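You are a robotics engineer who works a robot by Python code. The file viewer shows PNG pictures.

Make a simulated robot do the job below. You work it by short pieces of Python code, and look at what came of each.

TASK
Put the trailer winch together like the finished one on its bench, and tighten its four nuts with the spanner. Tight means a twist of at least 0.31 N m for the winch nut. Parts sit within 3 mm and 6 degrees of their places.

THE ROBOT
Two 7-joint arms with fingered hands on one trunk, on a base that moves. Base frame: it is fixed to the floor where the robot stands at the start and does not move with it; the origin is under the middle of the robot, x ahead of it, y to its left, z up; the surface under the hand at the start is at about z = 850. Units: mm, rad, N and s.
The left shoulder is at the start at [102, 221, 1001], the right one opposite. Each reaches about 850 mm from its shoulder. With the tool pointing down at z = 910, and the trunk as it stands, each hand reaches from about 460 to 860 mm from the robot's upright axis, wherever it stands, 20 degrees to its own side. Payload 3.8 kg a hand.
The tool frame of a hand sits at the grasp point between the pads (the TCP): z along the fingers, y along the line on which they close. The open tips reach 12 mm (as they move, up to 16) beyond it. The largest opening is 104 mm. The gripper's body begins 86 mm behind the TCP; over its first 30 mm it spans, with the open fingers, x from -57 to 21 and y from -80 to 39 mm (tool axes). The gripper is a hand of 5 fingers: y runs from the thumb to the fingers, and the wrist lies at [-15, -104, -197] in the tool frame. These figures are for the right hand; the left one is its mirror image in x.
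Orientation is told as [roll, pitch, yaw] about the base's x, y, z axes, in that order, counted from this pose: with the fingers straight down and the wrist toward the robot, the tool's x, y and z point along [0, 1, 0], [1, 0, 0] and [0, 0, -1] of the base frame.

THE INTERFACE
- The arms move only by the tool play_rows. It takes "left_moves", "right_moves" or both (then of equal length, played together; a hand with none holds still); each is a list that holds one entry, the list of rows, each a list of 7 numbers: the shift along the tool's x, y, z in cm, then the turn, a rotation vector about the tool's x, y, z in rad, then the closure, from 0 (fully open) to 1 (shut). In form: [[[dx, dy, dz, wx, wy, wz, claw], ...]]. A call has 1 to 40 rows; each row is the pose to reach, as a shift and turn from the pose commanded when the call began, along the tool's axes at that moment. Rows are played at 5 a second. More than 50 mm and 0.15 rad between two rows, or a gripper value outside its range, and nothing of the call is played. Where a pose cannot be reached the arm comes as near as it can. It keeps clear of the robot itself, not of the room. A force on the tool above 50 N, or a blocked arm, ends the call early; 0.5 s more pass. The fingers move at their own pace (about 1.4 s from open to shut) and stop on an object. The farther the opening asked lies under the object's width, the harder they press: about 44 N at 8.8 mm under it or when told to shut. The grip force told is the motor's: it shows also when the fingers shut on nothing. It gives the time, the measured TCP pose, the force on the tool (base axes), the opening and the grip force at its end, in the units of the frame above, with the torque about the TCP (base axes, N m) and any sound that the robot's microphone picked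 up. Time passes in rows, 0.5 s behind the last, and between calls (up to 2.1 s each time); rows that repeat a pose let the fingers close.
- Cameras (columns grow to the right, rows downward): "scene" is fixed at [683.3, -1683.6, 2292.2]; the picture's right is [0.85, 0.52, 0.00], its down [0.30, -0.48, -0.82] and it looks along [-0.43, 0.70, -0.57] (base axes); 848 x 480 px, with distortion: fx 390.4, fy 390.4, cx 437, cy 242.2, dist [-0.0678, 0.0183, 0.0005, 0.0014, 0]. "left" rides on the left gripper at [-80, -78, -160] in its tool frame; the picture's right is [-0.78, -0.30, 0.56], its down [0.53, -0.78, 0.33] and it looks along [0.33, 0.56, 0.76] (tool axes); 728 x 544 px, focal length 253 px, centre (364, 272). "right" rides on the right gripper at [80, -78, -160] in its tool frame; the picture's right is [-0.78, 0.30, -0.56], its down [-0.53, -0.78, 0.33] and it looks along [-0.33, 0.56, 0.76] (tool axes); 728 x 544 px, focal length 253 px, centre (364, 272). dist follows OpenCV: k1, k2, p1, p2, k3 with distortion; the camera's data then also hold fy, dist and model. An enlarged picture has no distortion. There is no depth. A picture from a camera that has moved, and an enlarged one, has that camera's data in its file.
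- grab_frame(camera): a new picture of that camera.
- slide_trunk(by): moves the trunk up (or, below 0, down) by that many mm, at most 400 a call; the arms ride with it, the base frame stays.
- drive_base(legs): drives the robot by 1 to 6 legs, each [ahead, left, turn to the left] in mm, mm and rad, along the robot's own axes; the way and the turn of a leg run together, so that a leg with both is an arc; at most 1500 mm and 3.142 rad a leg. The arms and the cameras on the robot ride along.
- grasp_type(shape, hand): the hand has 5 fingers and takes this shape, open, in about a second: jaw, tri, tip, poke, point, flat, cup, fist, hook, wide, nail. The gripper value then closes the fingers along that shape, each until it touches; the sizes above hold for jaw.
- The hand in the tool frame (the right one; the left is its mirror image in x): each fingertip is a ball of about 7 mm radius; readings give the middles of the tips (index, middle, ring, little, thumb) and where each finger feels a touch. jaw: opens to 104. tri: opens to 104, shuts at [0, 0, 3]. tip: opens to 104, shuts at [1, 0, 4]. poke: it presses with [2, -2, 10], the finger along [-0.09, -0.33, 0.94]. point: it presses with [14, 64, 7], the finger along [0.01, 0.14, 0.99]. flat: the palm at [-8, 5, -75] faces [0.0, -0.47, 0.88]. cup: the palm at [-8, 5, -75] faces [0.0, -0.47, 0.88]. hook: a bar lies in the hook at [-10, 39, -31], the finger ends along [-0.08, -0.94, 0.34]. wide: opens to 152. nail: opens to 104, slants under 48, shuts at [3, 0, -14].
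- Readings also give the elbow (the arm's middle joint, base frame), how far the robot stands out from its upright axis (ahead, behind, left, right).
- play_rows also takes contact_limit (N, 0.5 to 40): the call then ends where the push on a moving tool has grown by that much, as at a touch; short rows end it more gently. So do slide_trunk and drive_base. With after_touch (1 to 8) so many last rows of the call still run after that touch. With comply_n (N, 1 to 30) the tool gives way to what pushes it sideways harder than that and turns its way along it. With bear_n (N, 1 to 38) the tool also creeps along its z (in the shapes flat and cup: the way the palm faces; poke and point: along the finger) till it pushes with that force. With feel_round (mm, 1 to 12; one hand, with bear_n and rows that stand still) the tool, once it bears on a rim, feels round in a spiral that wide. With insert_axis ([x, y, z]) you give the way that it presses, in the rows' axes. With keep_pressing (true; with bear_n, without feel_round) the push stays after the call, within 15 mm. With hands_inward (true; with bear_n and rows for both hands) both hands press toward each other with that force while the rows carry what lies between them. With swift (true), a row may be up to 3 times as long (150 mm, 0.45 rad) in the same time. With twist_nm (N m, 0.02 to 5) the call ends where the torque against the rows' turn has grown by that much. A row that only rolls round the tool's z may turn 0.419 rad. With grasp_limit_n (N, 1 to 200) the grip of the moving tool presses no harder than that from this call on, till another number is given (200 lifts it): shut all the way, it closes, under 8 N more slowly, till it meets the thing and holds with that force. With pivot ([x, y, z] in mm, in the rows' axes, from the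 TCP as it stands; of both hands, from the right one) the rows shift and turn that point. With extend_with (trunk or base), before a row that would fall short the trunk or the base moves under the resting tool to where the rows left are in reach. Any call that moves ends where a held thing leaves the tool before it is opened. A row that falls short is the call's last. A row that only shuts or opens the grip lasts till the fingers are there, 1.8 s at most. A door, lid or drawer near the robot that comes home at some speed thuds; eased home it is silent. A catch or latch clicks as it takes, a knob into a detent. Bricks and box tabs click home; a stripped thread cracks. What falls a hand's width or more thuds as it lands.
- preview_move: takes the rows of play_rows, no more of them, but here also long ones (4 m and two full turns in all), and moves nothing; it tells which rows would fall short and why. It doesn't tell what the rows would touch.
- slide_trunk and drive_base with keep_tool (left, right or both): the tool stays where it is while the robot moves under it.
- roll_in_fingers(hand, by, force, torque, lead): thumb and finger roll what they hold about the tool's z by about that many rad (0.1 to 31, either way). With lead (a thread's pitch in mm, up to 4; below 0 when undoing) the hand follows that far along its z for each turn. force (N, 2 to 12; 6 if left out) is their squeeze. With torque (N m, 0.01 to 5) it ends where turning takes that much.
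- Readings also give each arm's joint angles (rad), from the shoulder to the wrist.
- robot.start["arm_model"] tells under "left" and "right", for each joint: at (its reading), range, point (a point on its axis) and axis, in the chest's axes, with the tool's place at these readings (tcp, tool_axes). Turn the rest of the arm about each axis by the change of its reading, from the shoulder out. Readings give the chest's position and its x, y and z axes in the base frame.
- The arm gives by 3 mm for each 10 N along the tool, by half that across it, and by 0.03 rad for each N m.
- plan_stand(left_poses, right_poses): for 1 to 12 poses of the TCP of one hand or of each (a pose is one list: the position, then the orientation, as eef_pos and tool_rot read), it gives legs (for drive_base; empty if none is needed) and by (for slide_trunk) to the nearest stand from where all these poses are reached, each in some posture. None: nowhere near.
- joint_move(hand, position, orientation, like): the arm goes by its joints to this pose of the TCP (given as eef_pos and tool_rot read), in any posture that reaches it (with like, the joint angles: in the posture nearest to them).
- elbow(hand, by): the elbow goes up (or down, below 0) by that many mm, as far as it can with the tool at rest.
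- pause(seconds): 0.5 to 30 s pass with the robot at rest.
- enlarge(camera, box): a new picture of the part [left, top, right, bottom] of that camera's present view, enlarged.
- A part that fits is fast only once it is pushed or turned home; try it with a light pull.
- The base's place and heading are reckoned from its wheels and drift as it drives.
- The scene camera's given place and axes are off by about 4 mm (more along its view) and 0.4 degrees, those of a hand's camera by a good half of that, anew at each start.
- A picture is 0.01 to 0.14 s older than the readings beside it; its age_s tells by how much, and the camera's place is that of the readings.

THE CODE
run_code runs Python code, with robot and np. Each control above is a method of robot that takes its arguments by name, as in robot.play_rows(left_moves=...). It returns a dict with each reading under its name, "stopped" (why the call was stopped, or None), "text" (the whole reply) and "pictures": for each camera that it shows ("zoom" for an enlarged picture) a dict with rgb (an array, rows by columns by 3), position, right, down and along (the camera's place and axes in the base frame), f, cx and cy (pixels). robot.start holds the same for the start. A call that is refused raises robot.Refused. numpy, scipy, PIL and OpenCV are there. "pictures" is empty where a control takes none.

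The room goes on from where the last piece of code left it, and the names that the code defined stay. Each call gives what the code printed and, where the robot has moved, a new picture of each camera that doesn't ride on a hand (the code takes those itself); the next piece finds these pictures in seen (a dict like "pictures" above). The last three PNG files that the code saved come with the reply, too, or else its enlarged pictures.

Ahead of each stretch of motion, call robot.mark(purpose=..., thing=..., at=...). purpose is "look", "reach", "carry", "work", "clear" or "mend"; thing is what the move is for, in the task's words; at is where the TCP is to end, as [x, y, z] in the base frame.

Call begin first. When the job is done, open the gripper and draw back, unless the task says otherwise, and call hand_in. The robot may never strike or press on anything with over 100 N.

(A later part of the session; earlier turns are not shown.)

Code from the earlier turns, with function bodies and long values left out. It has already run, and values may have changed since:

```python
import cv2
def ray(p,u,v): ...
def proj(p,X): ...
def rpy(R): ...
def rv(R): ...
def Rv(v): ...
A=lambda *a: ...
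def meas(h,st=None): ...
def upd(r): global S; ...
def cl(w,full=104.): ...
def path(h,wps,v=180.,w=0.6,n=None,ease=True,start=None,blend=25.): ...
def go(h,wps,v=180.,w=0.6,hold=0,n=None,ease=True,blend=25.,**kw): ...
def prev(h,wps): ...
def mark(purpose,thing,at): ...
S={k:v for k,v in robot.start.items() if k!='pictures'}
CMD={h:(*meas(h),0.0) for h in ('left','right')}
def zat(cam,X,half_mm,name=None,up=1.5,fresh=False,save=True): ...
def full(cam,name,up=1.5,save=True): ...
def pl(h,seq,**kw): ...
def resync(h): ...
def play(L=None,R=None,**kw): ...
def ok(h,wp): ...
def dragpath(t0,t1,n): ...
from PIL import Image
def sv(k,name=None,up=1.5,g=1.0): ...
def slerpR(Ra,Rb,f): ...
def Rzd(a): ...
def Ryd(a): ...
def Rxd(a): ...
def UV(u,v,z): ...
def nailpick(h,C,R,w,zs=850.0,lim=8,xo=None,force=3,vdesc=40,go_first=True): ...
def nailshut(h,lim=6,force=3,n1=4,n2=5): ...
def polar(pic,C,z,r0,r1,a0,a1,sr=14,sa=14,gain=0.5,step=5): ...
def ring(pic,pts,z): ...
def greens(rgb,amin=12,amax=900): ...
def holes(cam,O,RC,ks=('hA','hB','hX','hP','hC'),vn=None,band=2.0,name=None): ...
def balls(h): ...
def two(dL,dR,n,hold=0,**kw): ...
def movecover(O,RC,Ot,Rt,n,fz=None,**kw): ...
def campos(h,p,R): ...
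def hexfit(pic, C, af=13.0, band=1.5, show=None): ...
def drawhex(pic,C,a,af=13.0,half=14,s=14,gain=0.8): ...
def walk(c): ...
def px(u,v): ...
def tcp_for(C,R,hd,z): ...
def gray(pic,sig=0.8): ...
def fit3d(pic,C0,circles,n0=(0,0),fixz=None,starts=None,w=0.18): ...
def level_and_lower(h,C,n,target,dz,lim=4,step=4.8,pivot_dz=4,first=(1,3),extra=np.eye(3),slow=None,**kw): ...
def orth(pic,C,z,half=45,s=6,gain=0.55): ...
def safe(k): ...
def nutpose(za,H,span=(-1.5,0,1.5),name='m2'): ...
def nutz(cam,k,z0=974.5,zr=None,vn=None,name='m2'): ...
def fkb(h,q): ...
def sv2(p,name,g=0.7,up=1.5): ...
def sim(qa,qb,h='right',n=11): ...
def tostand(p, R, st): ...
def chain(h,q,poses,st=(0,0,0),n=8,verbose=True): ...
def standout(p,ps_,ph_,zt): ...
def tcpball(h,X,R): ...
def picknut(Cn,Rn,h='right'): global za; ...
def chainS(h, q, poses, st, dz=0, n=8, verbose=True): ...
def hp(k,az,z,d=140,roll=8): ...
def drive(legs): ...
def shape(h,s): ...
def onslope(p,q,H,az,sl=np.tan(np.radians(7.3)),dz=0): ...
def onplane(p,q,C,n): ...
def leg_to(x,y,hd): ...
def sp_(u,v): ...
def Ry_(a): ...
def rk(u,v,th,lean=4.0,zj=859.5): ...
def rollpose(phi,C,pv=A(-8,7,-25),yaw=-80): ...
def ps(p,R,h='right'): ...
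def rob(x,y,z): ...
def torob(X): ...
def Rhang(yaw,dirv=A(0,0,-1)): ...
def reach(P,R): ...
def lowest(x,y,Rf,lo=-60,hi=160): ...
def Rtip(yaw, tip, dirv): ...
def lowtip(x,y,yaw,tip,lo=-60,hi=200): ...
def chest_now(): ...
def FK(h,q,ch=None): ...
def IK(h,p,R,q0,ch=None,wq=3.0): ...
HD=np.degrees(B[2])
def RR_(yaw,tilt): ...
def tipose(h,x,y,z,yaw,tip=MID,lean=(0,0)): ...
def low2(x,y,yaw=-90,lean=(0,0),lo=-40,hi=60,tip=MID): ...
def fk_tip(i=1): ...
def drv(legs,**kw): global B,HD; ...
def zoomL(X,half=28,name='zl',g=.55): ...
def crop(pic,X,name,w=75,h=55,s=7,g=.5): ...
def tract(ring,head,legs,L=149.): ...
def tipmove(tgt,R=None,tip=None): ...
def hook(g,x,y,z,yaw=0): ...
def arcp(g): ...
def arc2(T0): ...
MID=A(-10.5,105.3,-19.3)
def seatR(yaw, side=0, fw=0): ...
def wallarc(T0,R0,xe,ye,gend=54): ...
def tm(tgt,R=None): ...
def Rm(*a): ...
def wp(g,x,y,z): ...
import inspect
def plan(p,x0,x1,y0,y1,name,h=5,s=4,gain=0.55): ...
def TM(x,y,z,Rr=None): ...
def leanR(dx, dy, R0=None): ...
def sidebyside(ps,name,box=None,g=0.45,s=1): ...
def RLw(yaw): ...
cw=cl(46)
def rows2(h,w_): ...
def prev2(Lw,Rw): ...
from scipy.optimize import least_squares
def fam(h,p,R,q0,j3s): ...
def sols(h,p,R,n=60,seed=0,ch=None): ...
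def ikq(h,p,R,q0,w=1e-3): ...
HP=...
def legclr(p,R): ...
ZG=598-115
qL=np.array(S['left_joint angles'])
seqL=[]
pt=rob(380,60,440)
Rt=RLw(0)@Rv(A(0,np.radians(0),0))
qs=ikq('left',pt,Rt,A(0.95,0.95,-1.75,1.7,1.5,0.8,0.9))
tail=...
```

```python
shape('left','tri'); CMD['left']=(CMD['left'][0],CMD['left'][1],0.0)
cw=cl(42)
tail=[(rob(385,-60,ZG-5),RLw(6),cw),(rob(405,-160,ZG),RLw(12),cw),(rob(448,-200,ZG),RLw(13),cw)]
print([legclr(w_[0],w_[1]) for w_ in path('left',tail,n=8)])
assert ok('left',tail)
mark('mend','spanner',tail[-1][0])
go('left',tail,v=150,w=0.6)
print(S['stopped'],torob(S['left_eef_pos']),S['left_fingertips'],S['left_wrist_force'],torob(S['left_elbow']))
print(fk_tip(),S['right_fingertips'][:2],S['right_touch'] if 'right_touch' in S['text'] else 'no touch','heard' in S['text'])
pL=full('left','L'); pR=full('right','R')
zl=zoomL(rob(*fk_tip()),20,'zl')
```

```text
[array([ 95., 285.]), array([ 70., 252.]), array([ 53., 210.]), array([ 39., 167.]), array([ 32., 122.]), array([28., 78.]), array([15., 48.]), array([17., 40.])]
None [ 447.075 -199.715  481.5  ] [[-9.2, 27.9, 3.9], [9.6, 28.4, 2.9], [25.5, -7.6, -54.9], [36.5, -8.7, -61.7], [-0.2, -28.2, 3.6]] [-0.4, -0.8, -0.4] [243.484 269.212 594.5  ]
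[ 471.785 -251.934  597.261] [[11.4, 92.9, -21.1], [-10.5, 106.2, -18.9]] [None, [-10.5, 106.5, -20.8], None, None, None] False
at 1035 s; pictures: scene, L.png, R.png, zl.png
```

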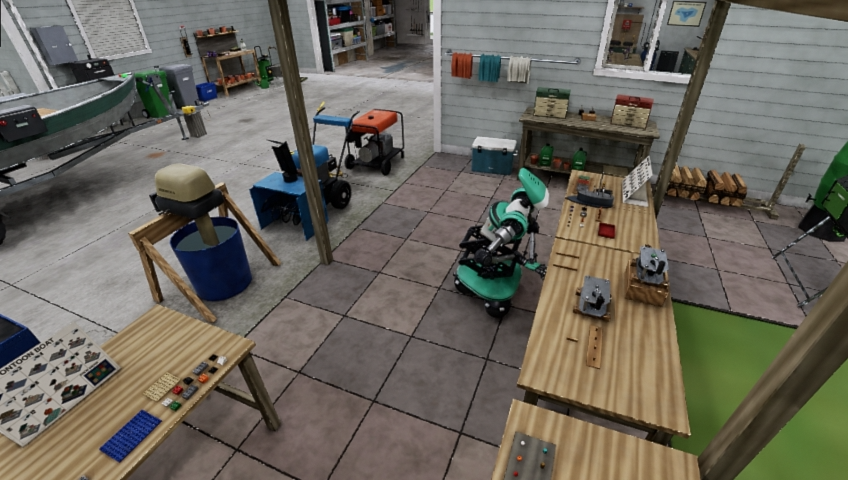

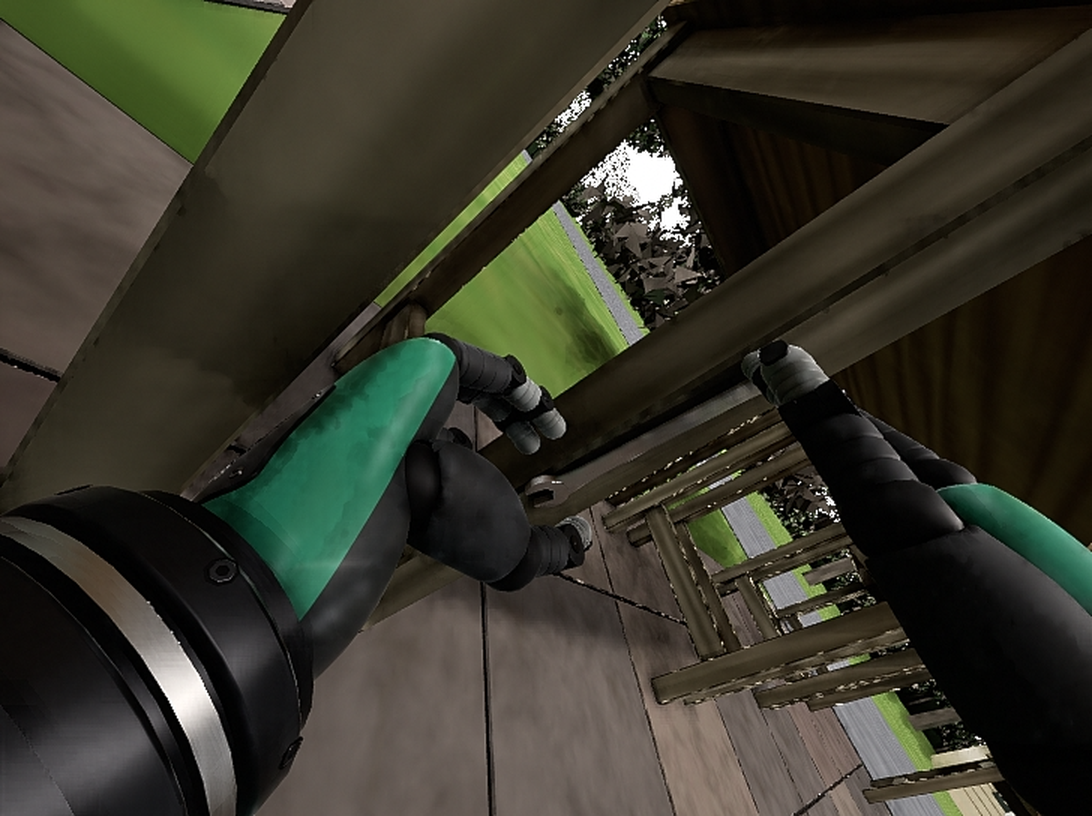

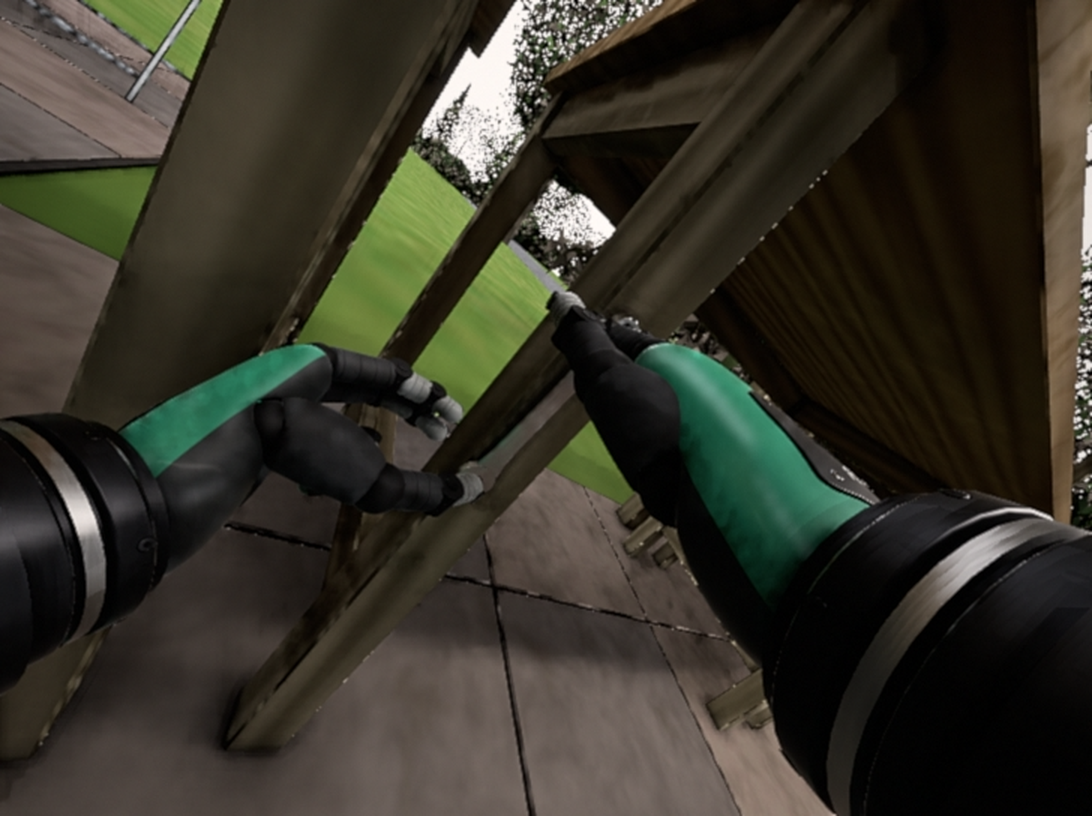

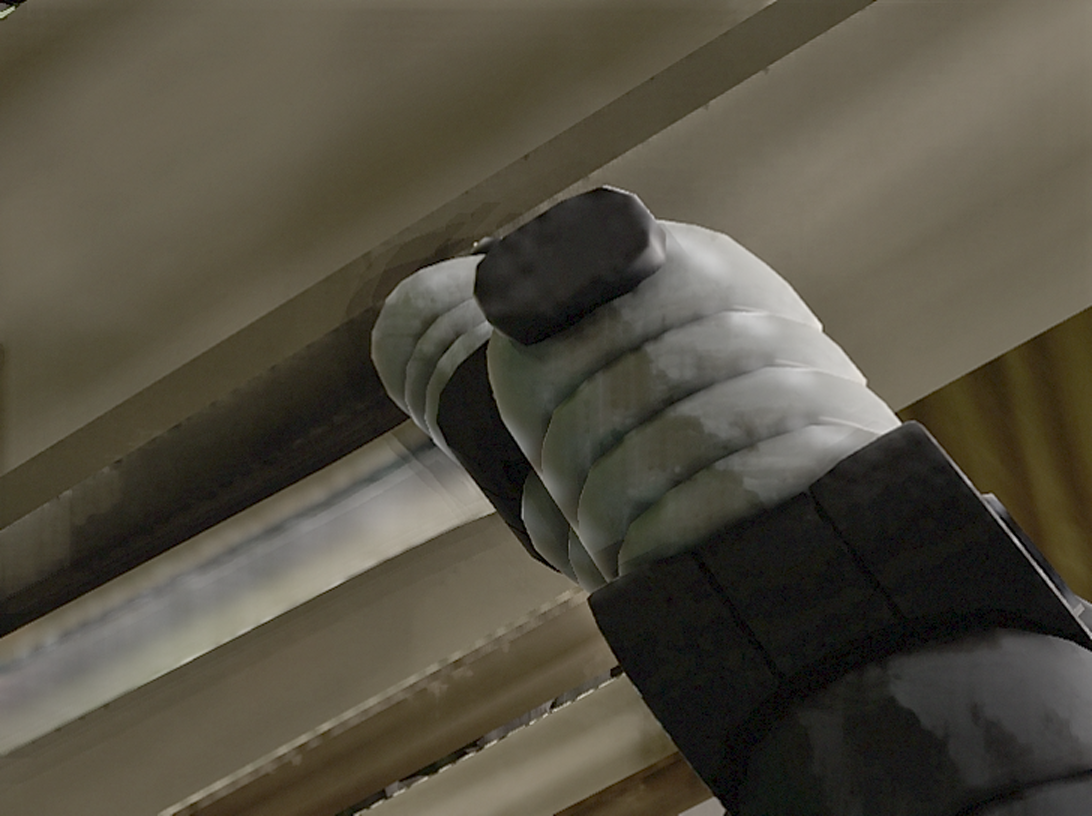

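```python
zh=zoomL(rob(472,-250,452),22,'zh')
ringc=rob(*fk_tip())+Rzd(HD)@A(2,0,-0.5)
def sph(pic,u,v,C,r):
    d=ray(pic,u,v); d=d[1] if isinstance(d,tuple) else d
    o=np.array(pic['position']); b=d@(o-C); cc=(o-C)@(o-C)-r*r
    return [torob(o+d*(-b+sg*np.sqrt(b*b-cc))).round(1) for sg in (1,-1)]
def wpy(g,x,y,z,yaw):
    R=Rzd(yaw)@wp(g,x,y,z)[1]; return (rob(x,y,z)-R@MID,R,0.0)
Rw=[wpy(82,444.5,-203.5,598,17)]
print(prev('right',Rw).split('\n')[0])
print(torob(ringc))
```

```text
every row is in reach
[ 473.785 -251.934  596.761]
at 1035 s; pictures: scene, zh.png
```

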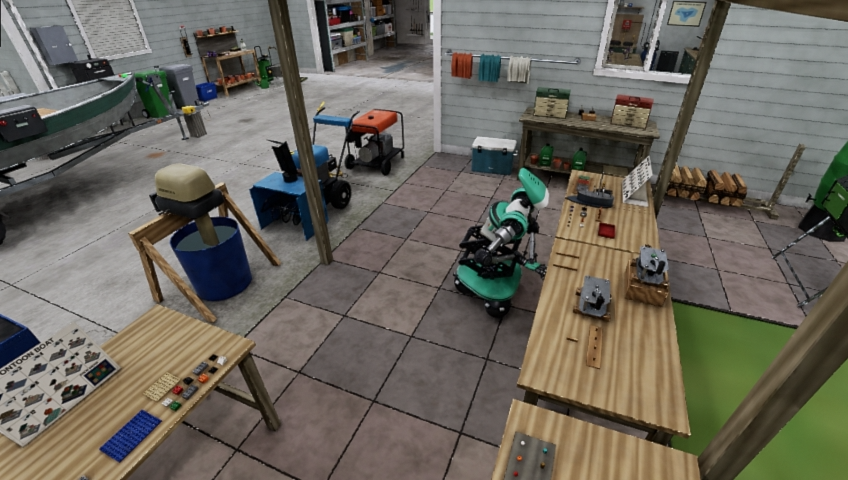

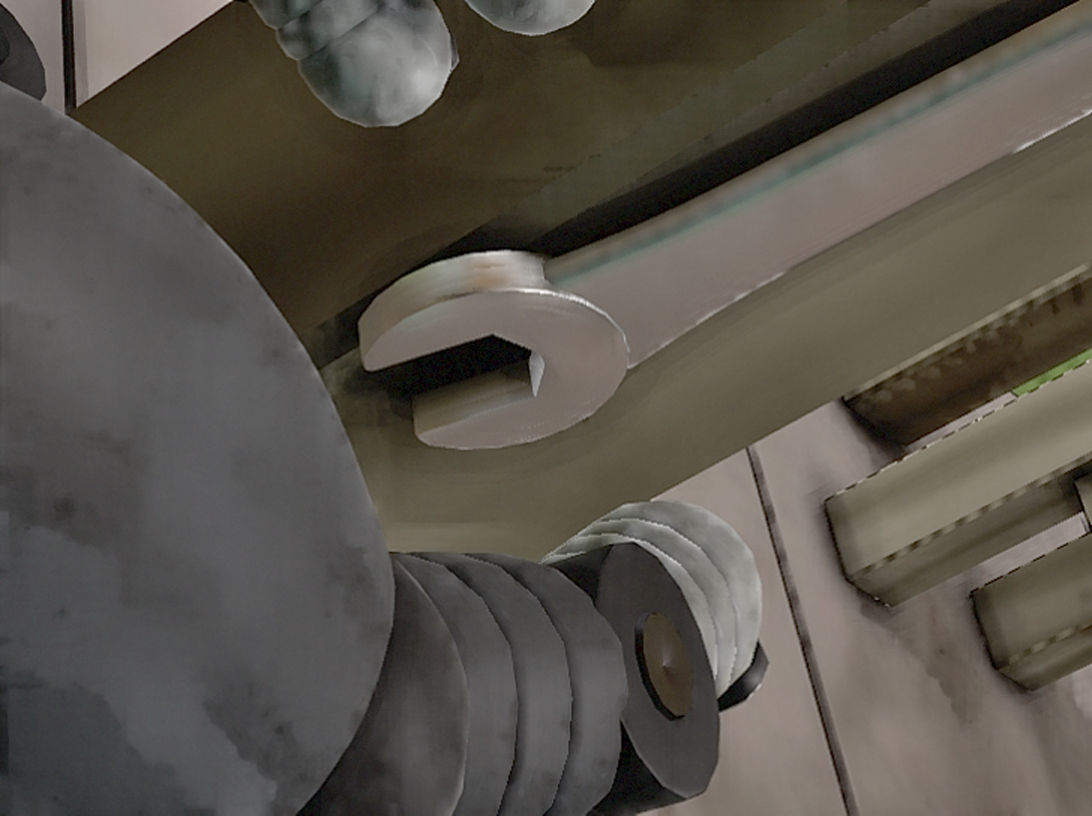

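```python
print(type(zh), sph(zh,492/1.5,369/1.5,ringc,149.5))
d=ray(zh,492/1.5,369/1.5); d=d[1] if isinstance(d,tuple) else d
o=torob(zh['position']); dr=Rzd(HD).T@d
for xw in (470,472,474): print((o+dr*(xw-o[0])/dr[0]).round(1))
zr4=zat('right',rob(472,-250,470),45,'zr')
```

```text
<class 'dict'> [array([ 477.5, -248.7,  447.3]), array([ 406. , -154.3,  506. ])]
[ 470.  -238.7  453.5]
[ 472.  -241.4  451.9]
[ 474.  -244.   450.2]
at 1035 s; pictures: zr.png
```

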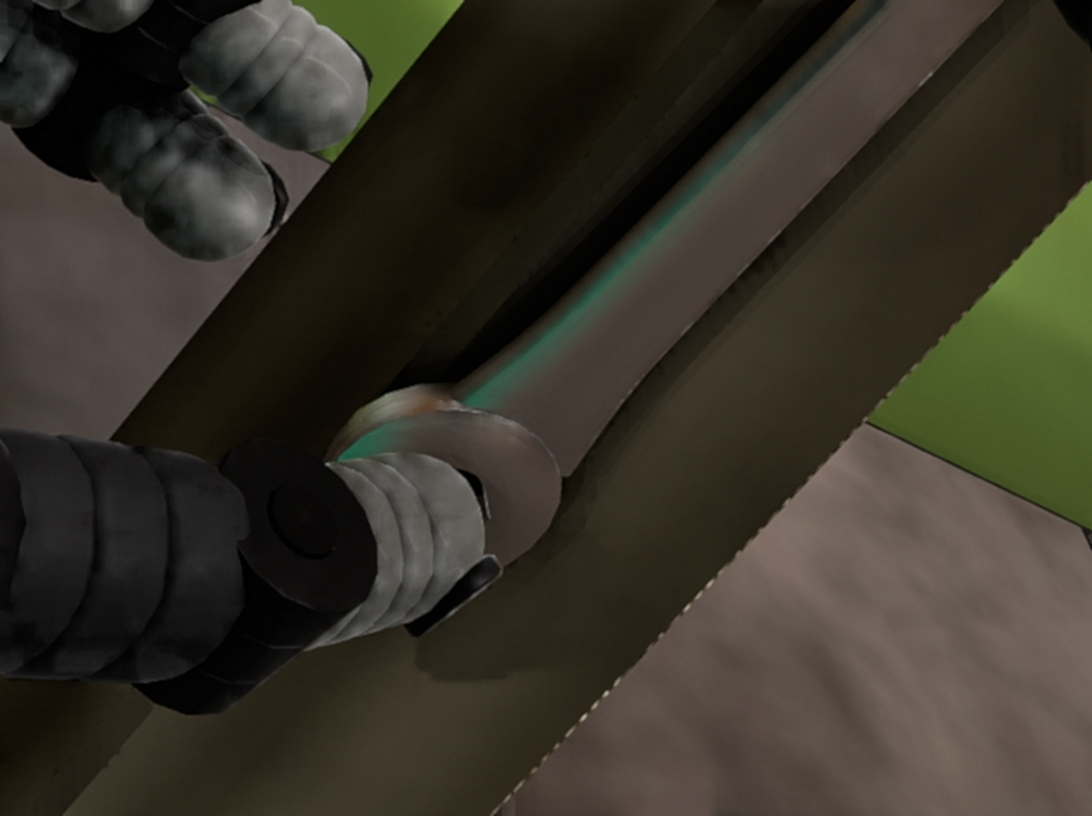

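```python
Rw=[wpy(82,442.5,-206,598,17)]
assert ok('right',Rw)
Rs=path('right',Rw,n=8); Rs=Rs+[Rs[-1]]*3
pl_,Rl_,_=CMD['left']
Ls=[(pl_,Rl_,cw)]*9+[(pl_,Rl_,1.0)]*2
mark('mend','spanner',pl_)
play(L=Ls,R=Rs,grasp_limit_n=14)
print(S['stopped'],S['left_gripper_width'],S['left_gripper_force'],S['left_fingertips'],S['left_touch'] if 'left_touch' in S['text'] else 'no left touch')
print(fk_tip(),S['right_fingertips'][:2],S['right_touch'] if 'right_touch' in S['text'] else 'no touch','heard' in S['text'])
zl=zoomL(meas('left')[0],40,'zl'); pL=full('left','L'); zr=zat('right',meas('left')[0],50,'zr')
```

```text
None 1.0 14.1 [[-8.5, 1.7, 2.3], [9.3, 2.0, 2.6], [24.1, -6.9, -59.5], [35.7, -7.8, -65.7], [0.2, -12.2, 2.8]] [[-7.9, -1.2, 2.5], [9.6, -2.6, 3.4], None, None, [0.4, -6.9, 1.9]]
[ 443.252 -206.113  598.964] [[10.7, 92.4, -20.0], [-10.2, 105.5, -20.1]] [None, [-10.8, 106.9, -21.3], None, None, None] False
at 1040 s; pictures: scene, zl.png, L.png, zr.png
```

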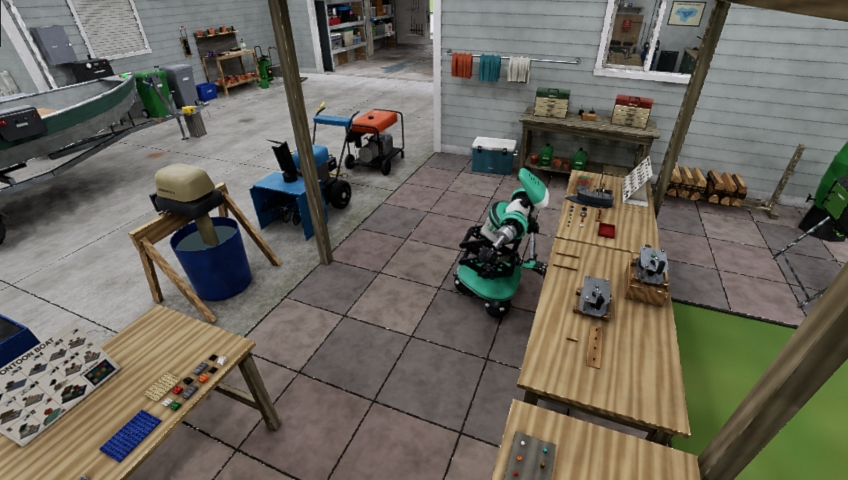

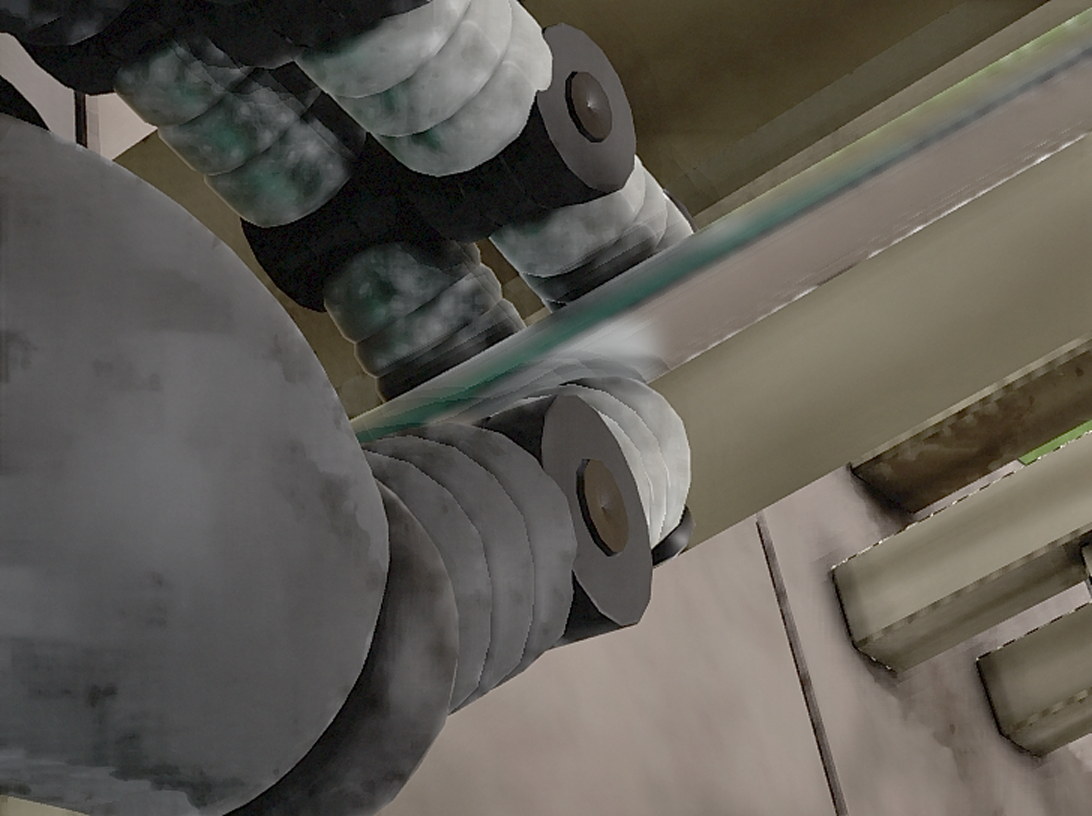

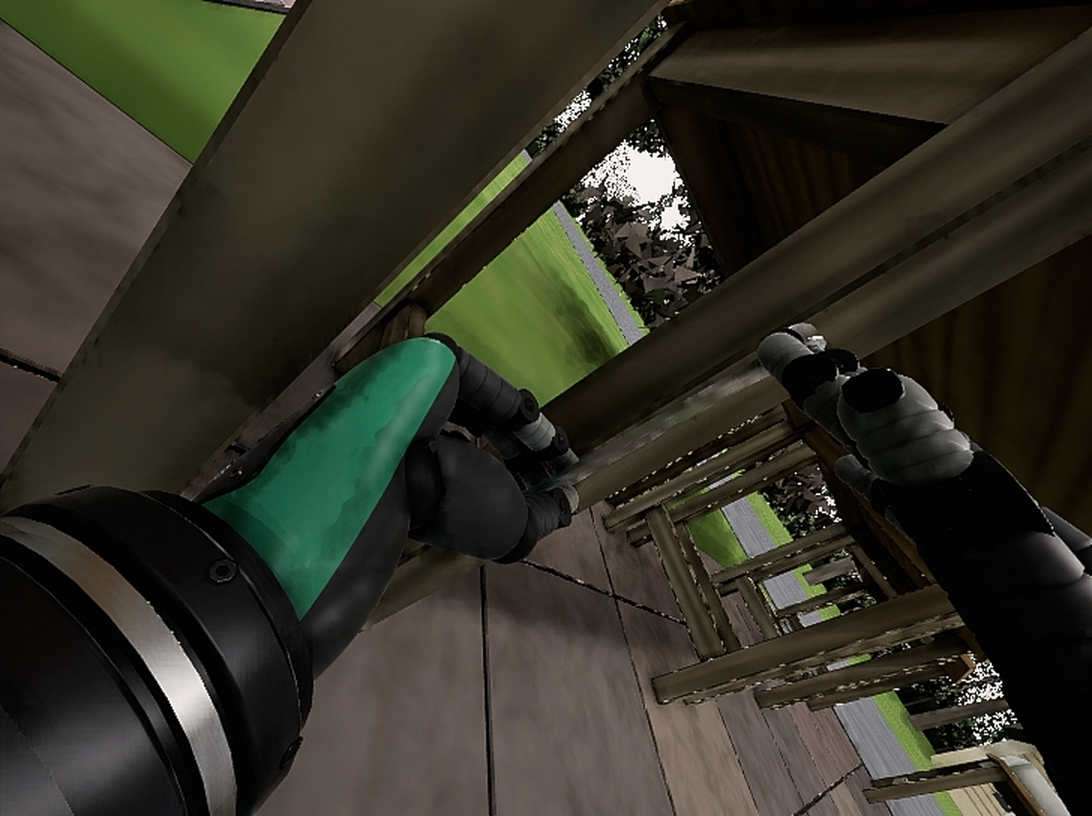

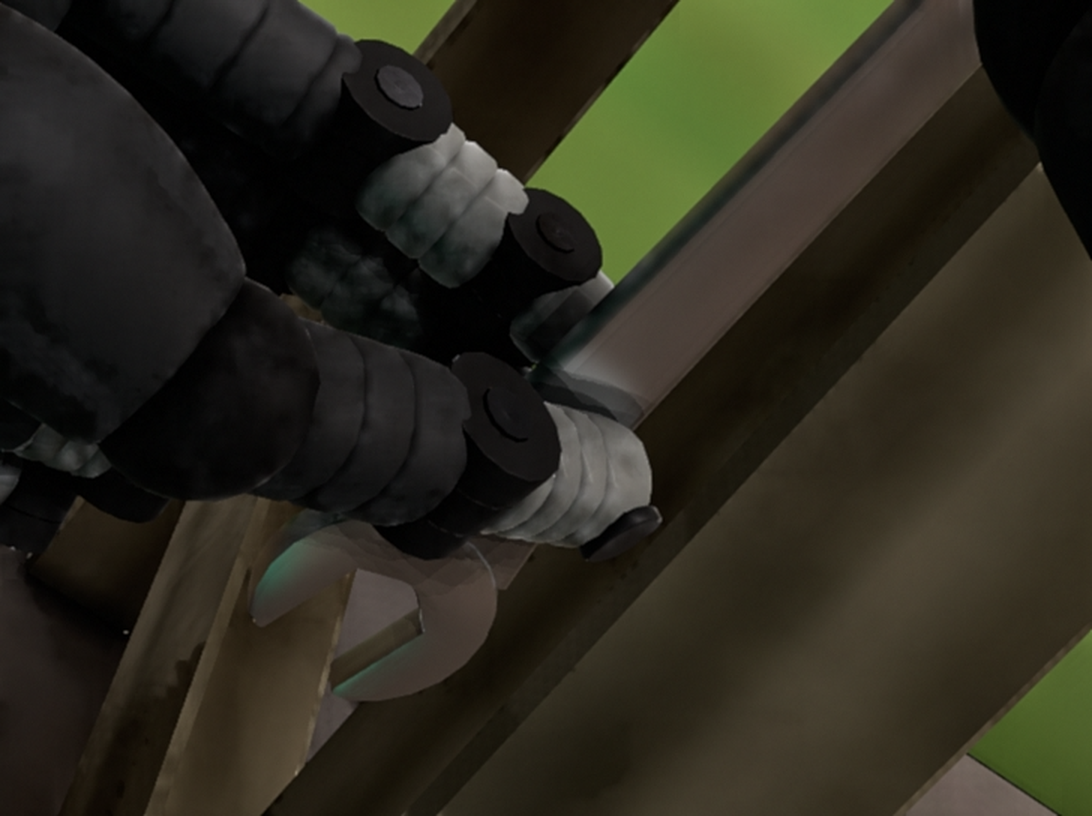

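```python
def toolplane(pic,h,y,x0,x1,z0,z1,name,s=6,gain=0.55,grid=10):
    p,R=meas(h)[:2]
    xs=np.arange(x0,x1,1/s); zs=np.arange(z1,z0,-1/s)
    Xg,Zg=np.meshgrid(xs,zs)
    P=np.stack([Xg,np.full_like(Xg,y),Zg],-1).reshape(-1,3)@R.T+p
    q=proj(pic,P).reshape(Xg.shape+(2,)).astype(np.float32)
    im=cv2.remap(np.asarray(pic['rgb']).astype(np.uint8),q[...,0],q[...,1],cv2.INTER_CUBIC)
    im=np.ascontiguousarray((255*(im/255.)**gain).astype(np.uint8))
    for x in range(int(np.ceil(x0/grid)*grid),int(x1)+1,grid):
        cv2.putText(im,str(x),(int((x-x0)*s)-10,12),0,0.4,(255,255,0),1)
        for z in range(int(np.ceil(z0/grid)*grid),int(z1)+1,grid):
            cv2.drawMarker(im,(int((x-x0)*s),int((z1-z)*s)),(0,255,255),cv2.MARKER_CROSS,5,1)
    for z in range(int(np.ceil(z0/grid)*grid),int(z1)+1,grid): cv2.putText(im,str(z),(2,int((z1-z)*s)+4),0,0.4,(255,255,0),1)
    Image.fromarray(im).save(name+'.png')
p,R=meas('left')[:2]
zl=zat('left',p+R@A(-35,-5,0),70,'zl',save=False)
toolplane(zl,'left',-6.5,-120,55,-25,30,'tpL')
zr=zat('right',p+R@A(-15,-5,0),65,'zr',save=False)
toolplane(zr,'left',-6.5,-120,55,-25,30,'tpR')
```

```text
at 1040 s; pictures: tpL.png, tpR.png
```

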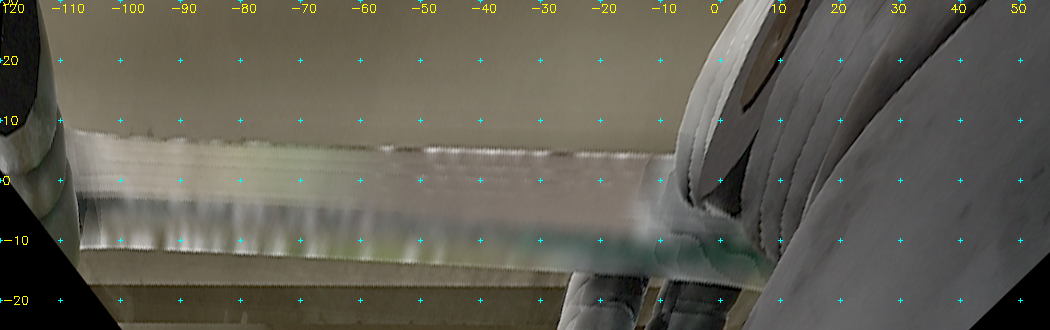

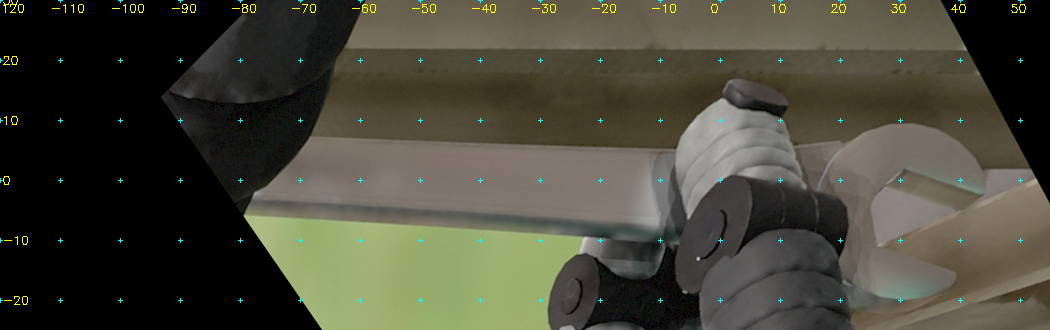

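```python
pl_,Rl_,_=CMD['left']
pn=pl_+Rl_@A(0,-2,-4.2)
mark('mend','spanner',pn)
pl('left',[(pl_,Rl_,cl(18)),(pl_+Rl_@A(0,-1,-2),Rl_,cl(18)),(pn,Rl_,cl(18)),(pn,Rl_,cl(18)),(pn,Rl_,1.0),(pn,Rl_,1.0)],grasp_limit_n=16)
print(S['stopped'],S['left_gripper_width'],S['left_gripper_force'],S['left_fingertips'],S['left_touch'] if 'left_touch' in S['text'] else 'no left touch')
print(fk_tip(),S['right_fingertips'][:2],S['right_touch'] if 'right_touch' in S['text'] else 'no touch','heard' in S['text'])
p,R=meas('left')[:2]
zl=zat('left',p+R@A(-35,-5,0),70,'zl',save=False)
toolplane(zl,'left',-6.5,-120,55,-25,30,'tpL')
zr=zat('right',p+R@A(-15,-5,0),65,'zr',save=False)
toolplane(zr,'left',-6.5,-120,55,-25,30,'tpR')
```

```text
None 1.6 15.8 [[-8.9, 6.7, 3.5], [9.2, 5.6, 3.3], [25.7, -6.7, -61.9], [36.4, -7.2, -66.8], [0.0, -7.4, 1.8]] [[-8.7, 1.9, 3.8], [8.3, 1.2, 2.8], None, None, [-0.1, -2.7, 3.0]]
[ 444.144 -206.055  598.062] [[11.0, 92.4, -21.1], [-10.1, 105.6, -19.4]] [None, [-10.0, 106.4, -21.3], None, None, None] False
at 1043 s; pictures: scene, tpL.png, tpR.png
```

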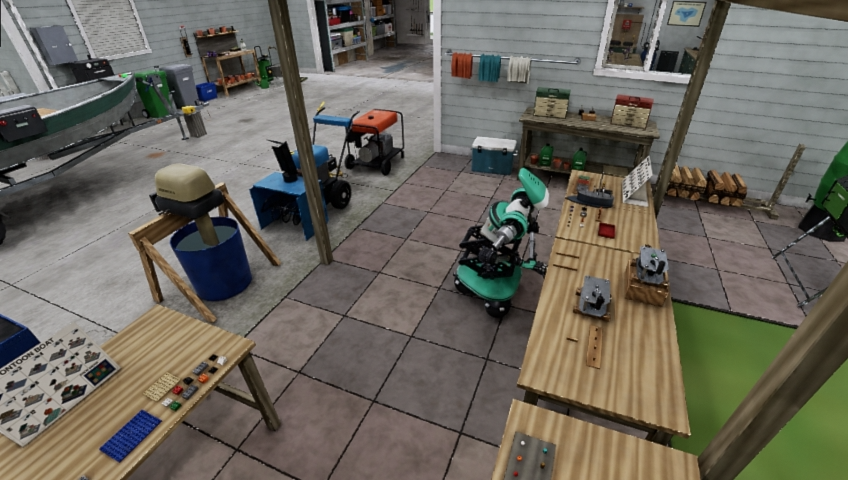

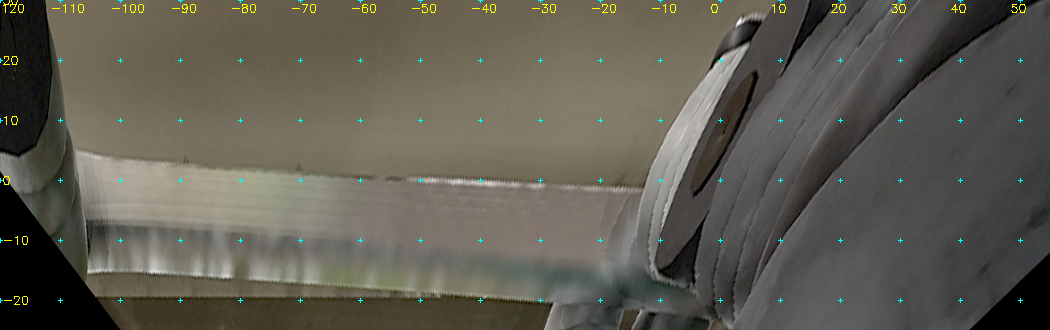

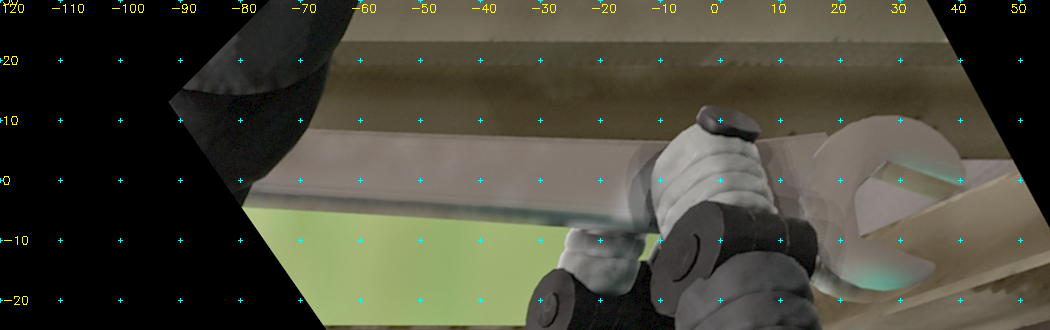

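```python
fdir=Rzd(9)@A(1,0,0)
Rw=[wpy(82+g,442.5-d*fdir[0],-206-d*fdir[1],598,17) for g,d in ((3,1),(6,2.5),(9,4),(12,6),(15,8),(17,10),(18,12))]
assert ok('right',Rw)
mark('mend','spanner',Rw[-1][0])
Ls=[CMD['left']]*(len(Rw)+1)
play(L=Ls,R=Rw+[Rw[-1]],grasp_limit_n=24)
print(S['stopped'],S['left_gripper_width'],S['left_gripper_force'],S['left_fingertips'],S['left_touch'] if 'left_touch' in S['text'] else 'no left touch')
print(fk_tip(),S['right_fingertips'][:2],S['right_touch'] if 'right_touch' in S['text'] else 'no touch','heard' in S['text'],S['right_wrist_force'],S['left_wrist_force'],S['left_wrist_torque'])
zl=zoomL(rob(445,-206,590),30,'zl'); pL=full('left','L')
```

```text
None 1.1 24.1 [[-5.9, 4.7, 3.1], [8.4, 6.9, 3.7], [26.1, -3.6, -64.9], [36.6, -5.5, -70.5], [0.8, -7.9, 1.7]] [[-6.4, 0.6, 2.9], [10.0, 2.4, 3.4], None, None, [-0.1, -2.7, 3.4]]
[ 433.564 -208.854  595.302] [[11.1, 92.7, -20.2], [-11.2, 104.7, -17.6]] [None, [-10.3, 105.8, -21.9], None, None, None] False [0.5, 1.2, -3.3] [-1.3, -0.9, 3.0] [0.04, -0.07, -0.02]
at 1045 s; pictures: scene, zl.png, L.png
```

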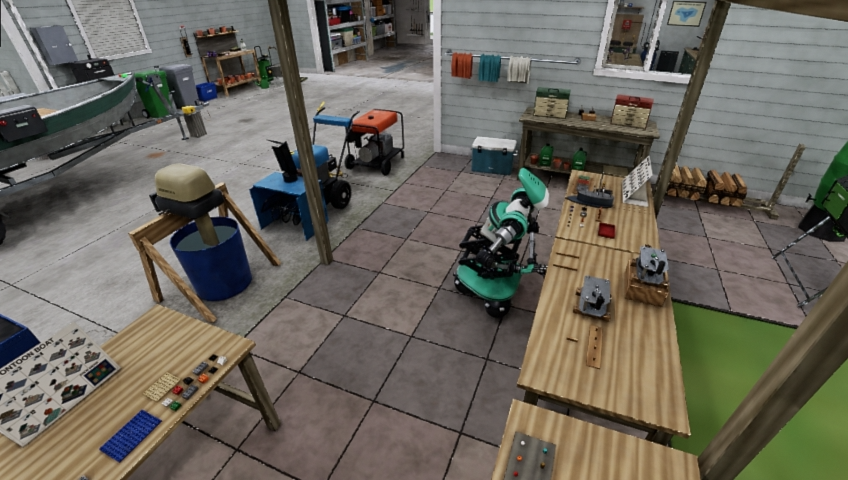

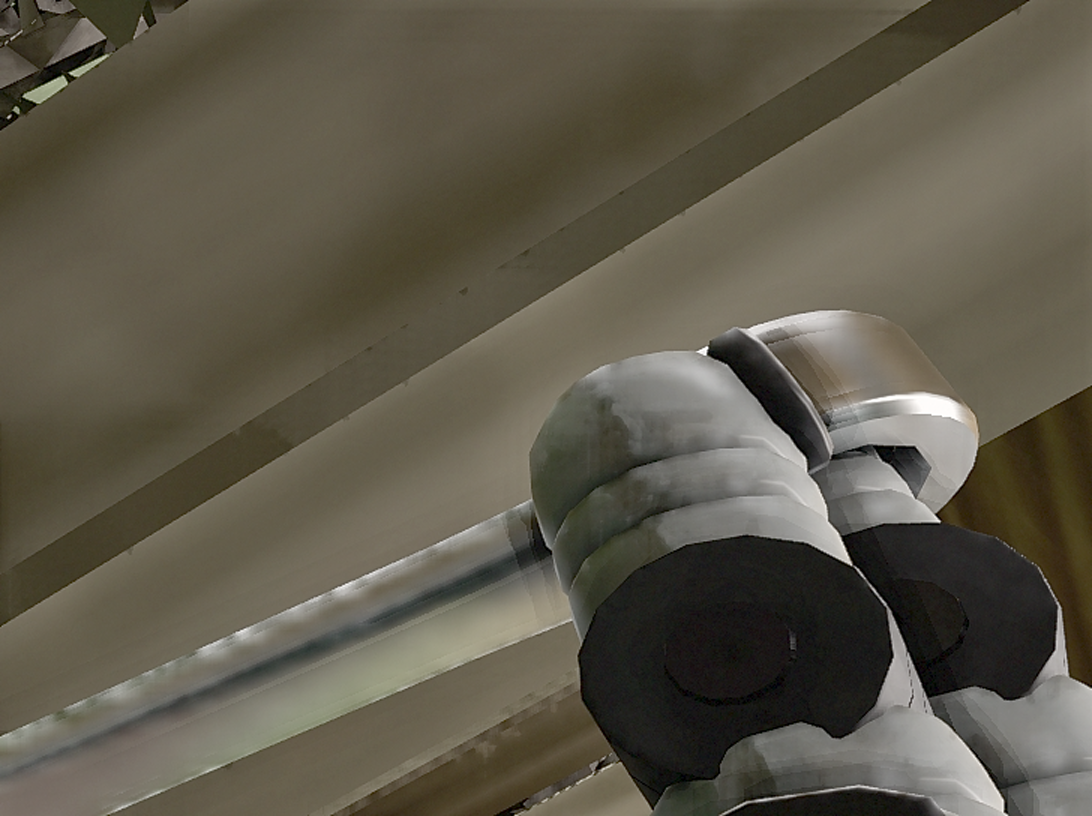

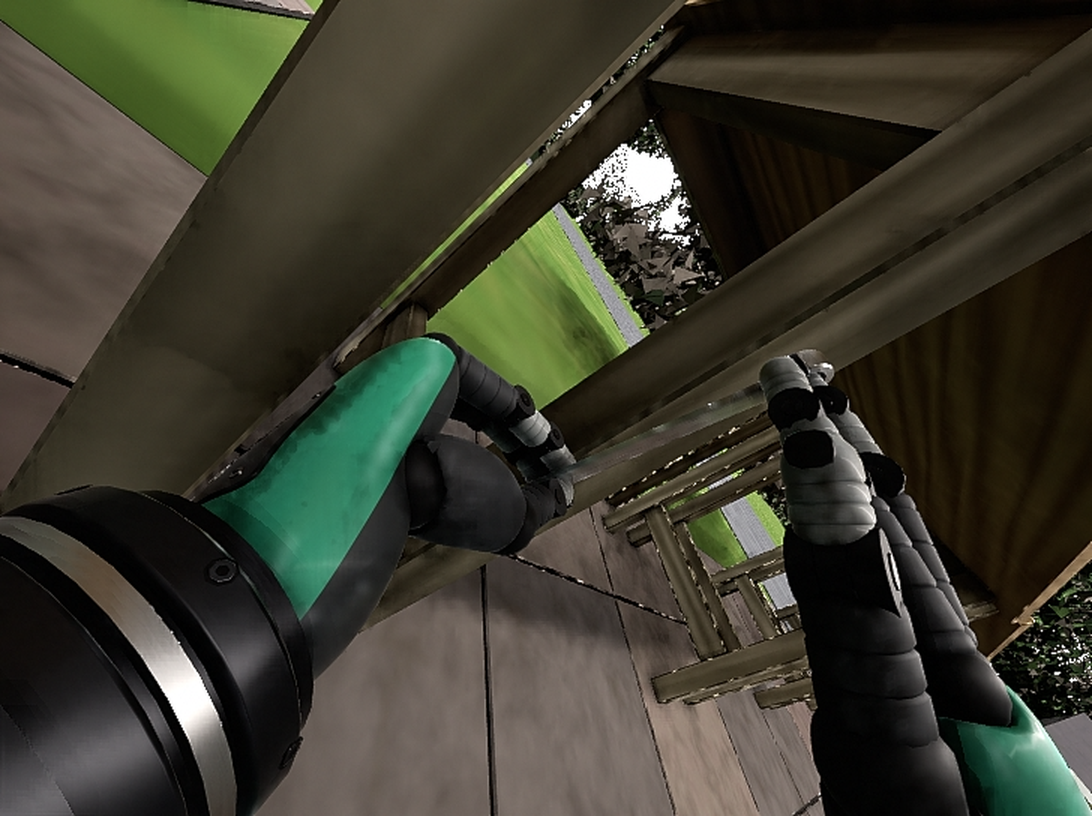

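```python
FD=A(0,0.85,0.527); FD=FD/np.linalg.norm(FD)   # finger's direction in the tool frame
def wpt(g,d,tw,z=597.5):
    R=Rzd(17)@wp(g,0,0,0)[1]@Rv(FD*np.radians(tw))
    return (rob(442.5-d*fdir[0],-206-d*fdir[1],z)-R@MID,R,0.0)
Rw=[wpt(96,12,0),wpt(92,12.5,-6),wpt(89,13,-13),wpt(88,14,-20),wpt(88,15,-13),wpt(88,16,-5),wpt(88,17,3),wpt(89,18,10),wpt(89,19,4),wpt(89,20,-2)]
assert ok('right',Rw)
mark('mend','spanner',Rw[-1][0])
play(L=[CMD['left']]*(len(Rw)+1),R=Rw+[Rw[-1]],grasp_limit_n=30)
def rep():
    print(S['stopped'],S['left_gripper_width'],S['left_gripper_force'],S['left_fingertips'],S['left_touch'] if 'left_touch' in S['text'] else 'no left touch')
    print(fk_tip(),S['right_fingertips'][:2],S['right_touch'] if 'right_touch' in S['text'] else 'no touch','heard' in S['text'],S['right_wrist_force'],S['left_wrist_force'],S['left_wrist_torque'])
rep()
zl=zoomL(rob(438,-206,590),30,'zl'); pL=full('left','L')
```

```text
None 0.0 30.4 [[-6.8, 4.5, 3.0], [9.0, 6.0, 3.7], [26.1, -3.6, -64.9], [36.6, -5.5, -70.5], [0.3, -6.6, 2.0]] [[-7.0, 0.7, 3.2], [8.9, 2.1, 3.2], None, None, [0.4, -3.3, 2.3]]
[ 423.503 -209.55   598.243] [[12.2, 93.6, -21.0], [-10.7, 106.4, -20.0]] no touch False [0.4, -0.2, 1.1] [-0.3, -0.7, -1.2] [0.01, 0.0, 0.02]
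at 1048 s; pictures: scene, zl.png, L.png
```

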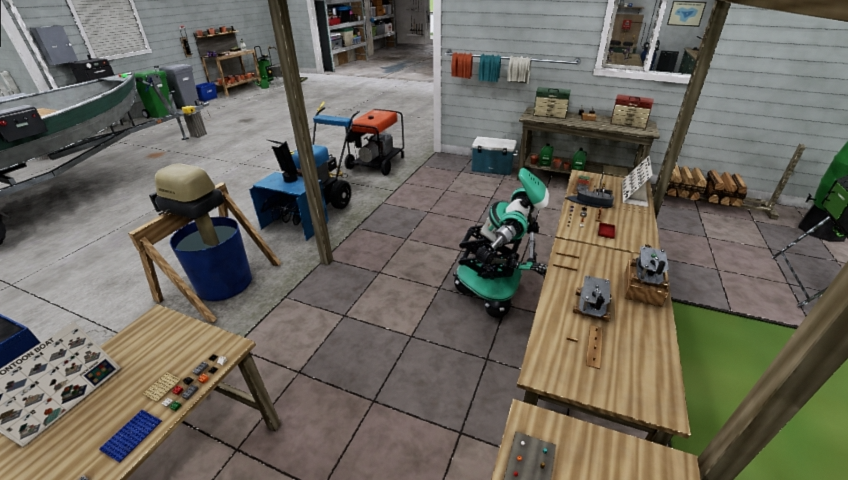

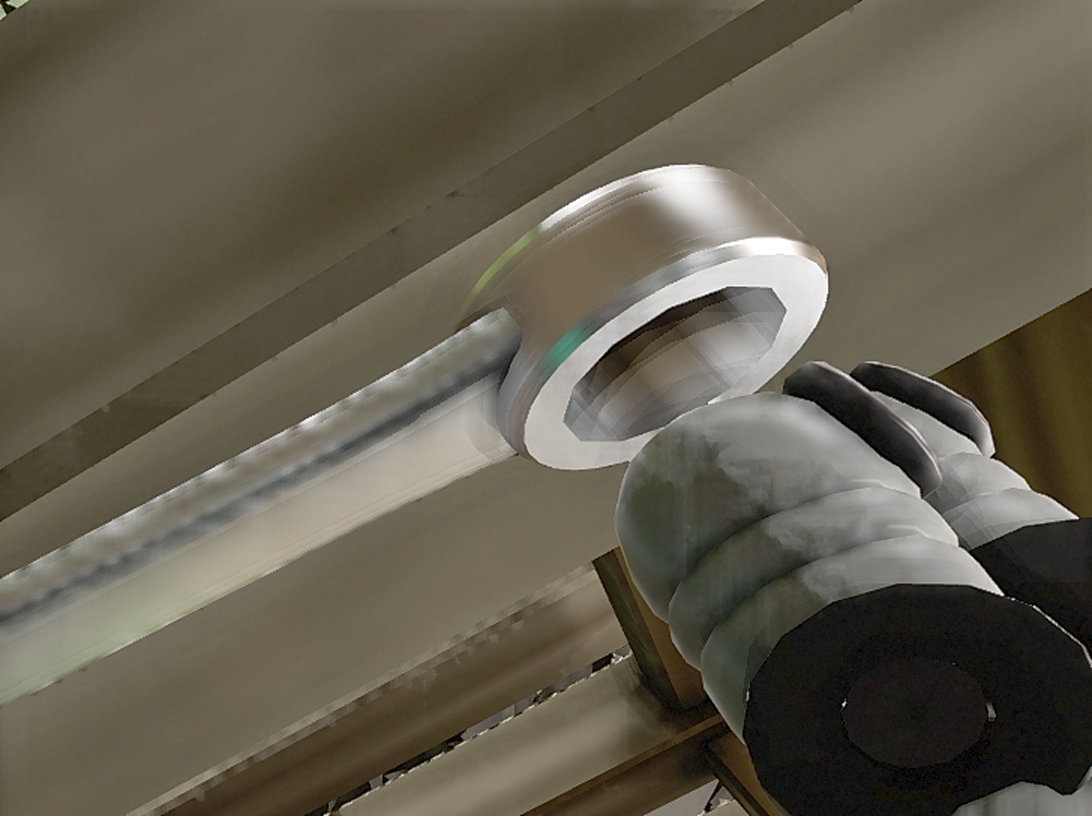

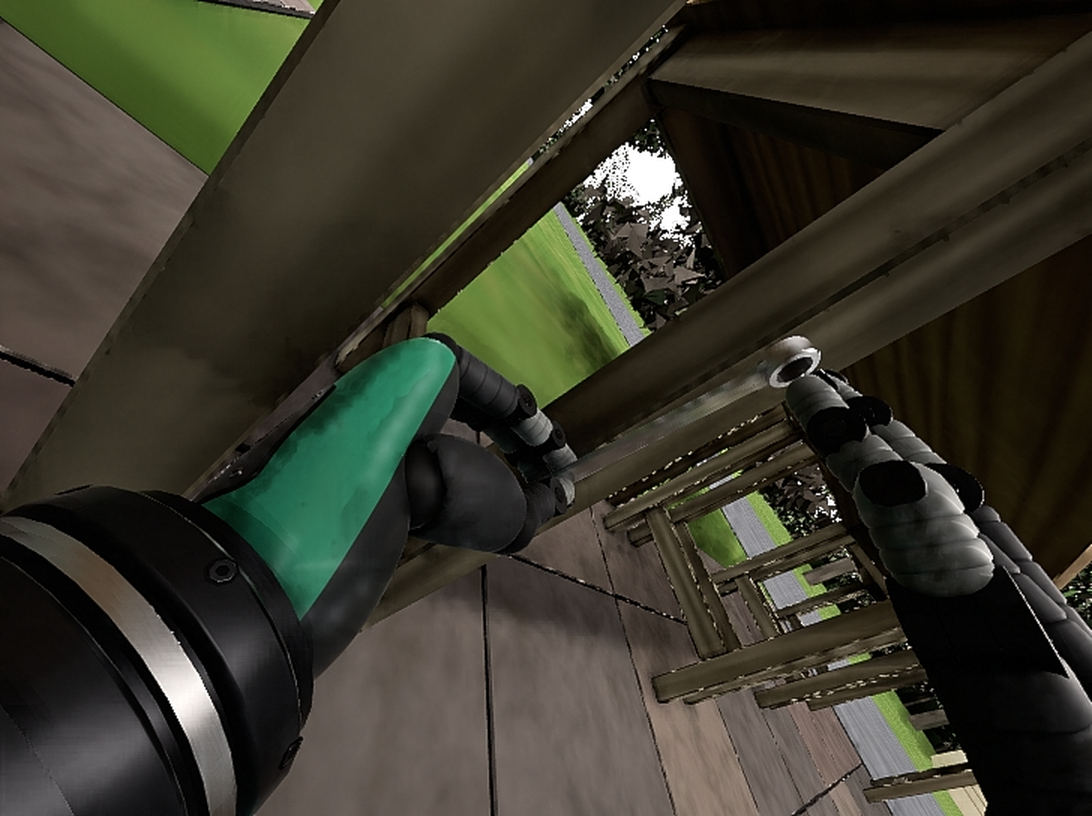

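```python
pl_,Rl_,_=CMD['left']
Lw=[(rob(410,-170,505),RLw(10),1.0)]
Rw=[wpy(80,425,-290,560,10)]
print(prev2(Lw,Rw))
assert prev2(Lw,Rw).startswith('every')
mark('carry','spanner',Lw[-1][0])
play(L=path('left',Lw,n=7),R=path('right',Rw,n=7),grasp_limit_n=20)
print(S['stopped'],S['left_gripper_force'],S['stands out'])
drv([[-130,-60,0]])
print(S['left_gripper_force'],S['left_fingertips'],S['stands out'])
r=robot.slide_trunk(by=255); upd(r); resync('left'); resync('right')
print(S['stopped'],S['trunk travel left (down, up)'],torob(S['left_eef_pos']),torob(S['right_eef_pos']),S['left_gripper_force'],S['left_joint angles'],S['right_joint angles'],torob(S['chest position']),S['chest axes'])
print(CMD['left'][2],CMD['right'][2])
pL=full('left','L')
```

```text
every row is in reach
None 20.0 [449.0, 367.0, 373.0, 577.0]
None [-354.6    598.4      0.169] uv [-245.3  650.9] None
20.3 [[-6.5, 7.2, 3.7], [13.5, 4.1, 2.6], [26.1, -3.6, -64.9], [36.6, -5.5, -70.5], [0.7, -8.3, 1.6]] [450.0, 373.0, 373.0, 578.0]
None [-256.0, 200.0] [ 408.751 -165.711  759.4  ] [ 350.709 -270.441  739.1  ] 19.8 [0.346, 0.209, -1.197, 1.25, 0.998, 0.503, 0.96] [-0.7, 0.754, -0.206, 2.105, -1.306, -0.59, 1.887] [   0.745    1.395 1184.3  ] [[0.9791, 0.1732, -0.1065], [-0.1742, 0.9847, 0.0001], [0.1049, 0.0185, 0.9943]]
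1.0 0.0
at 1055 s; pictures: scene, L.png
```

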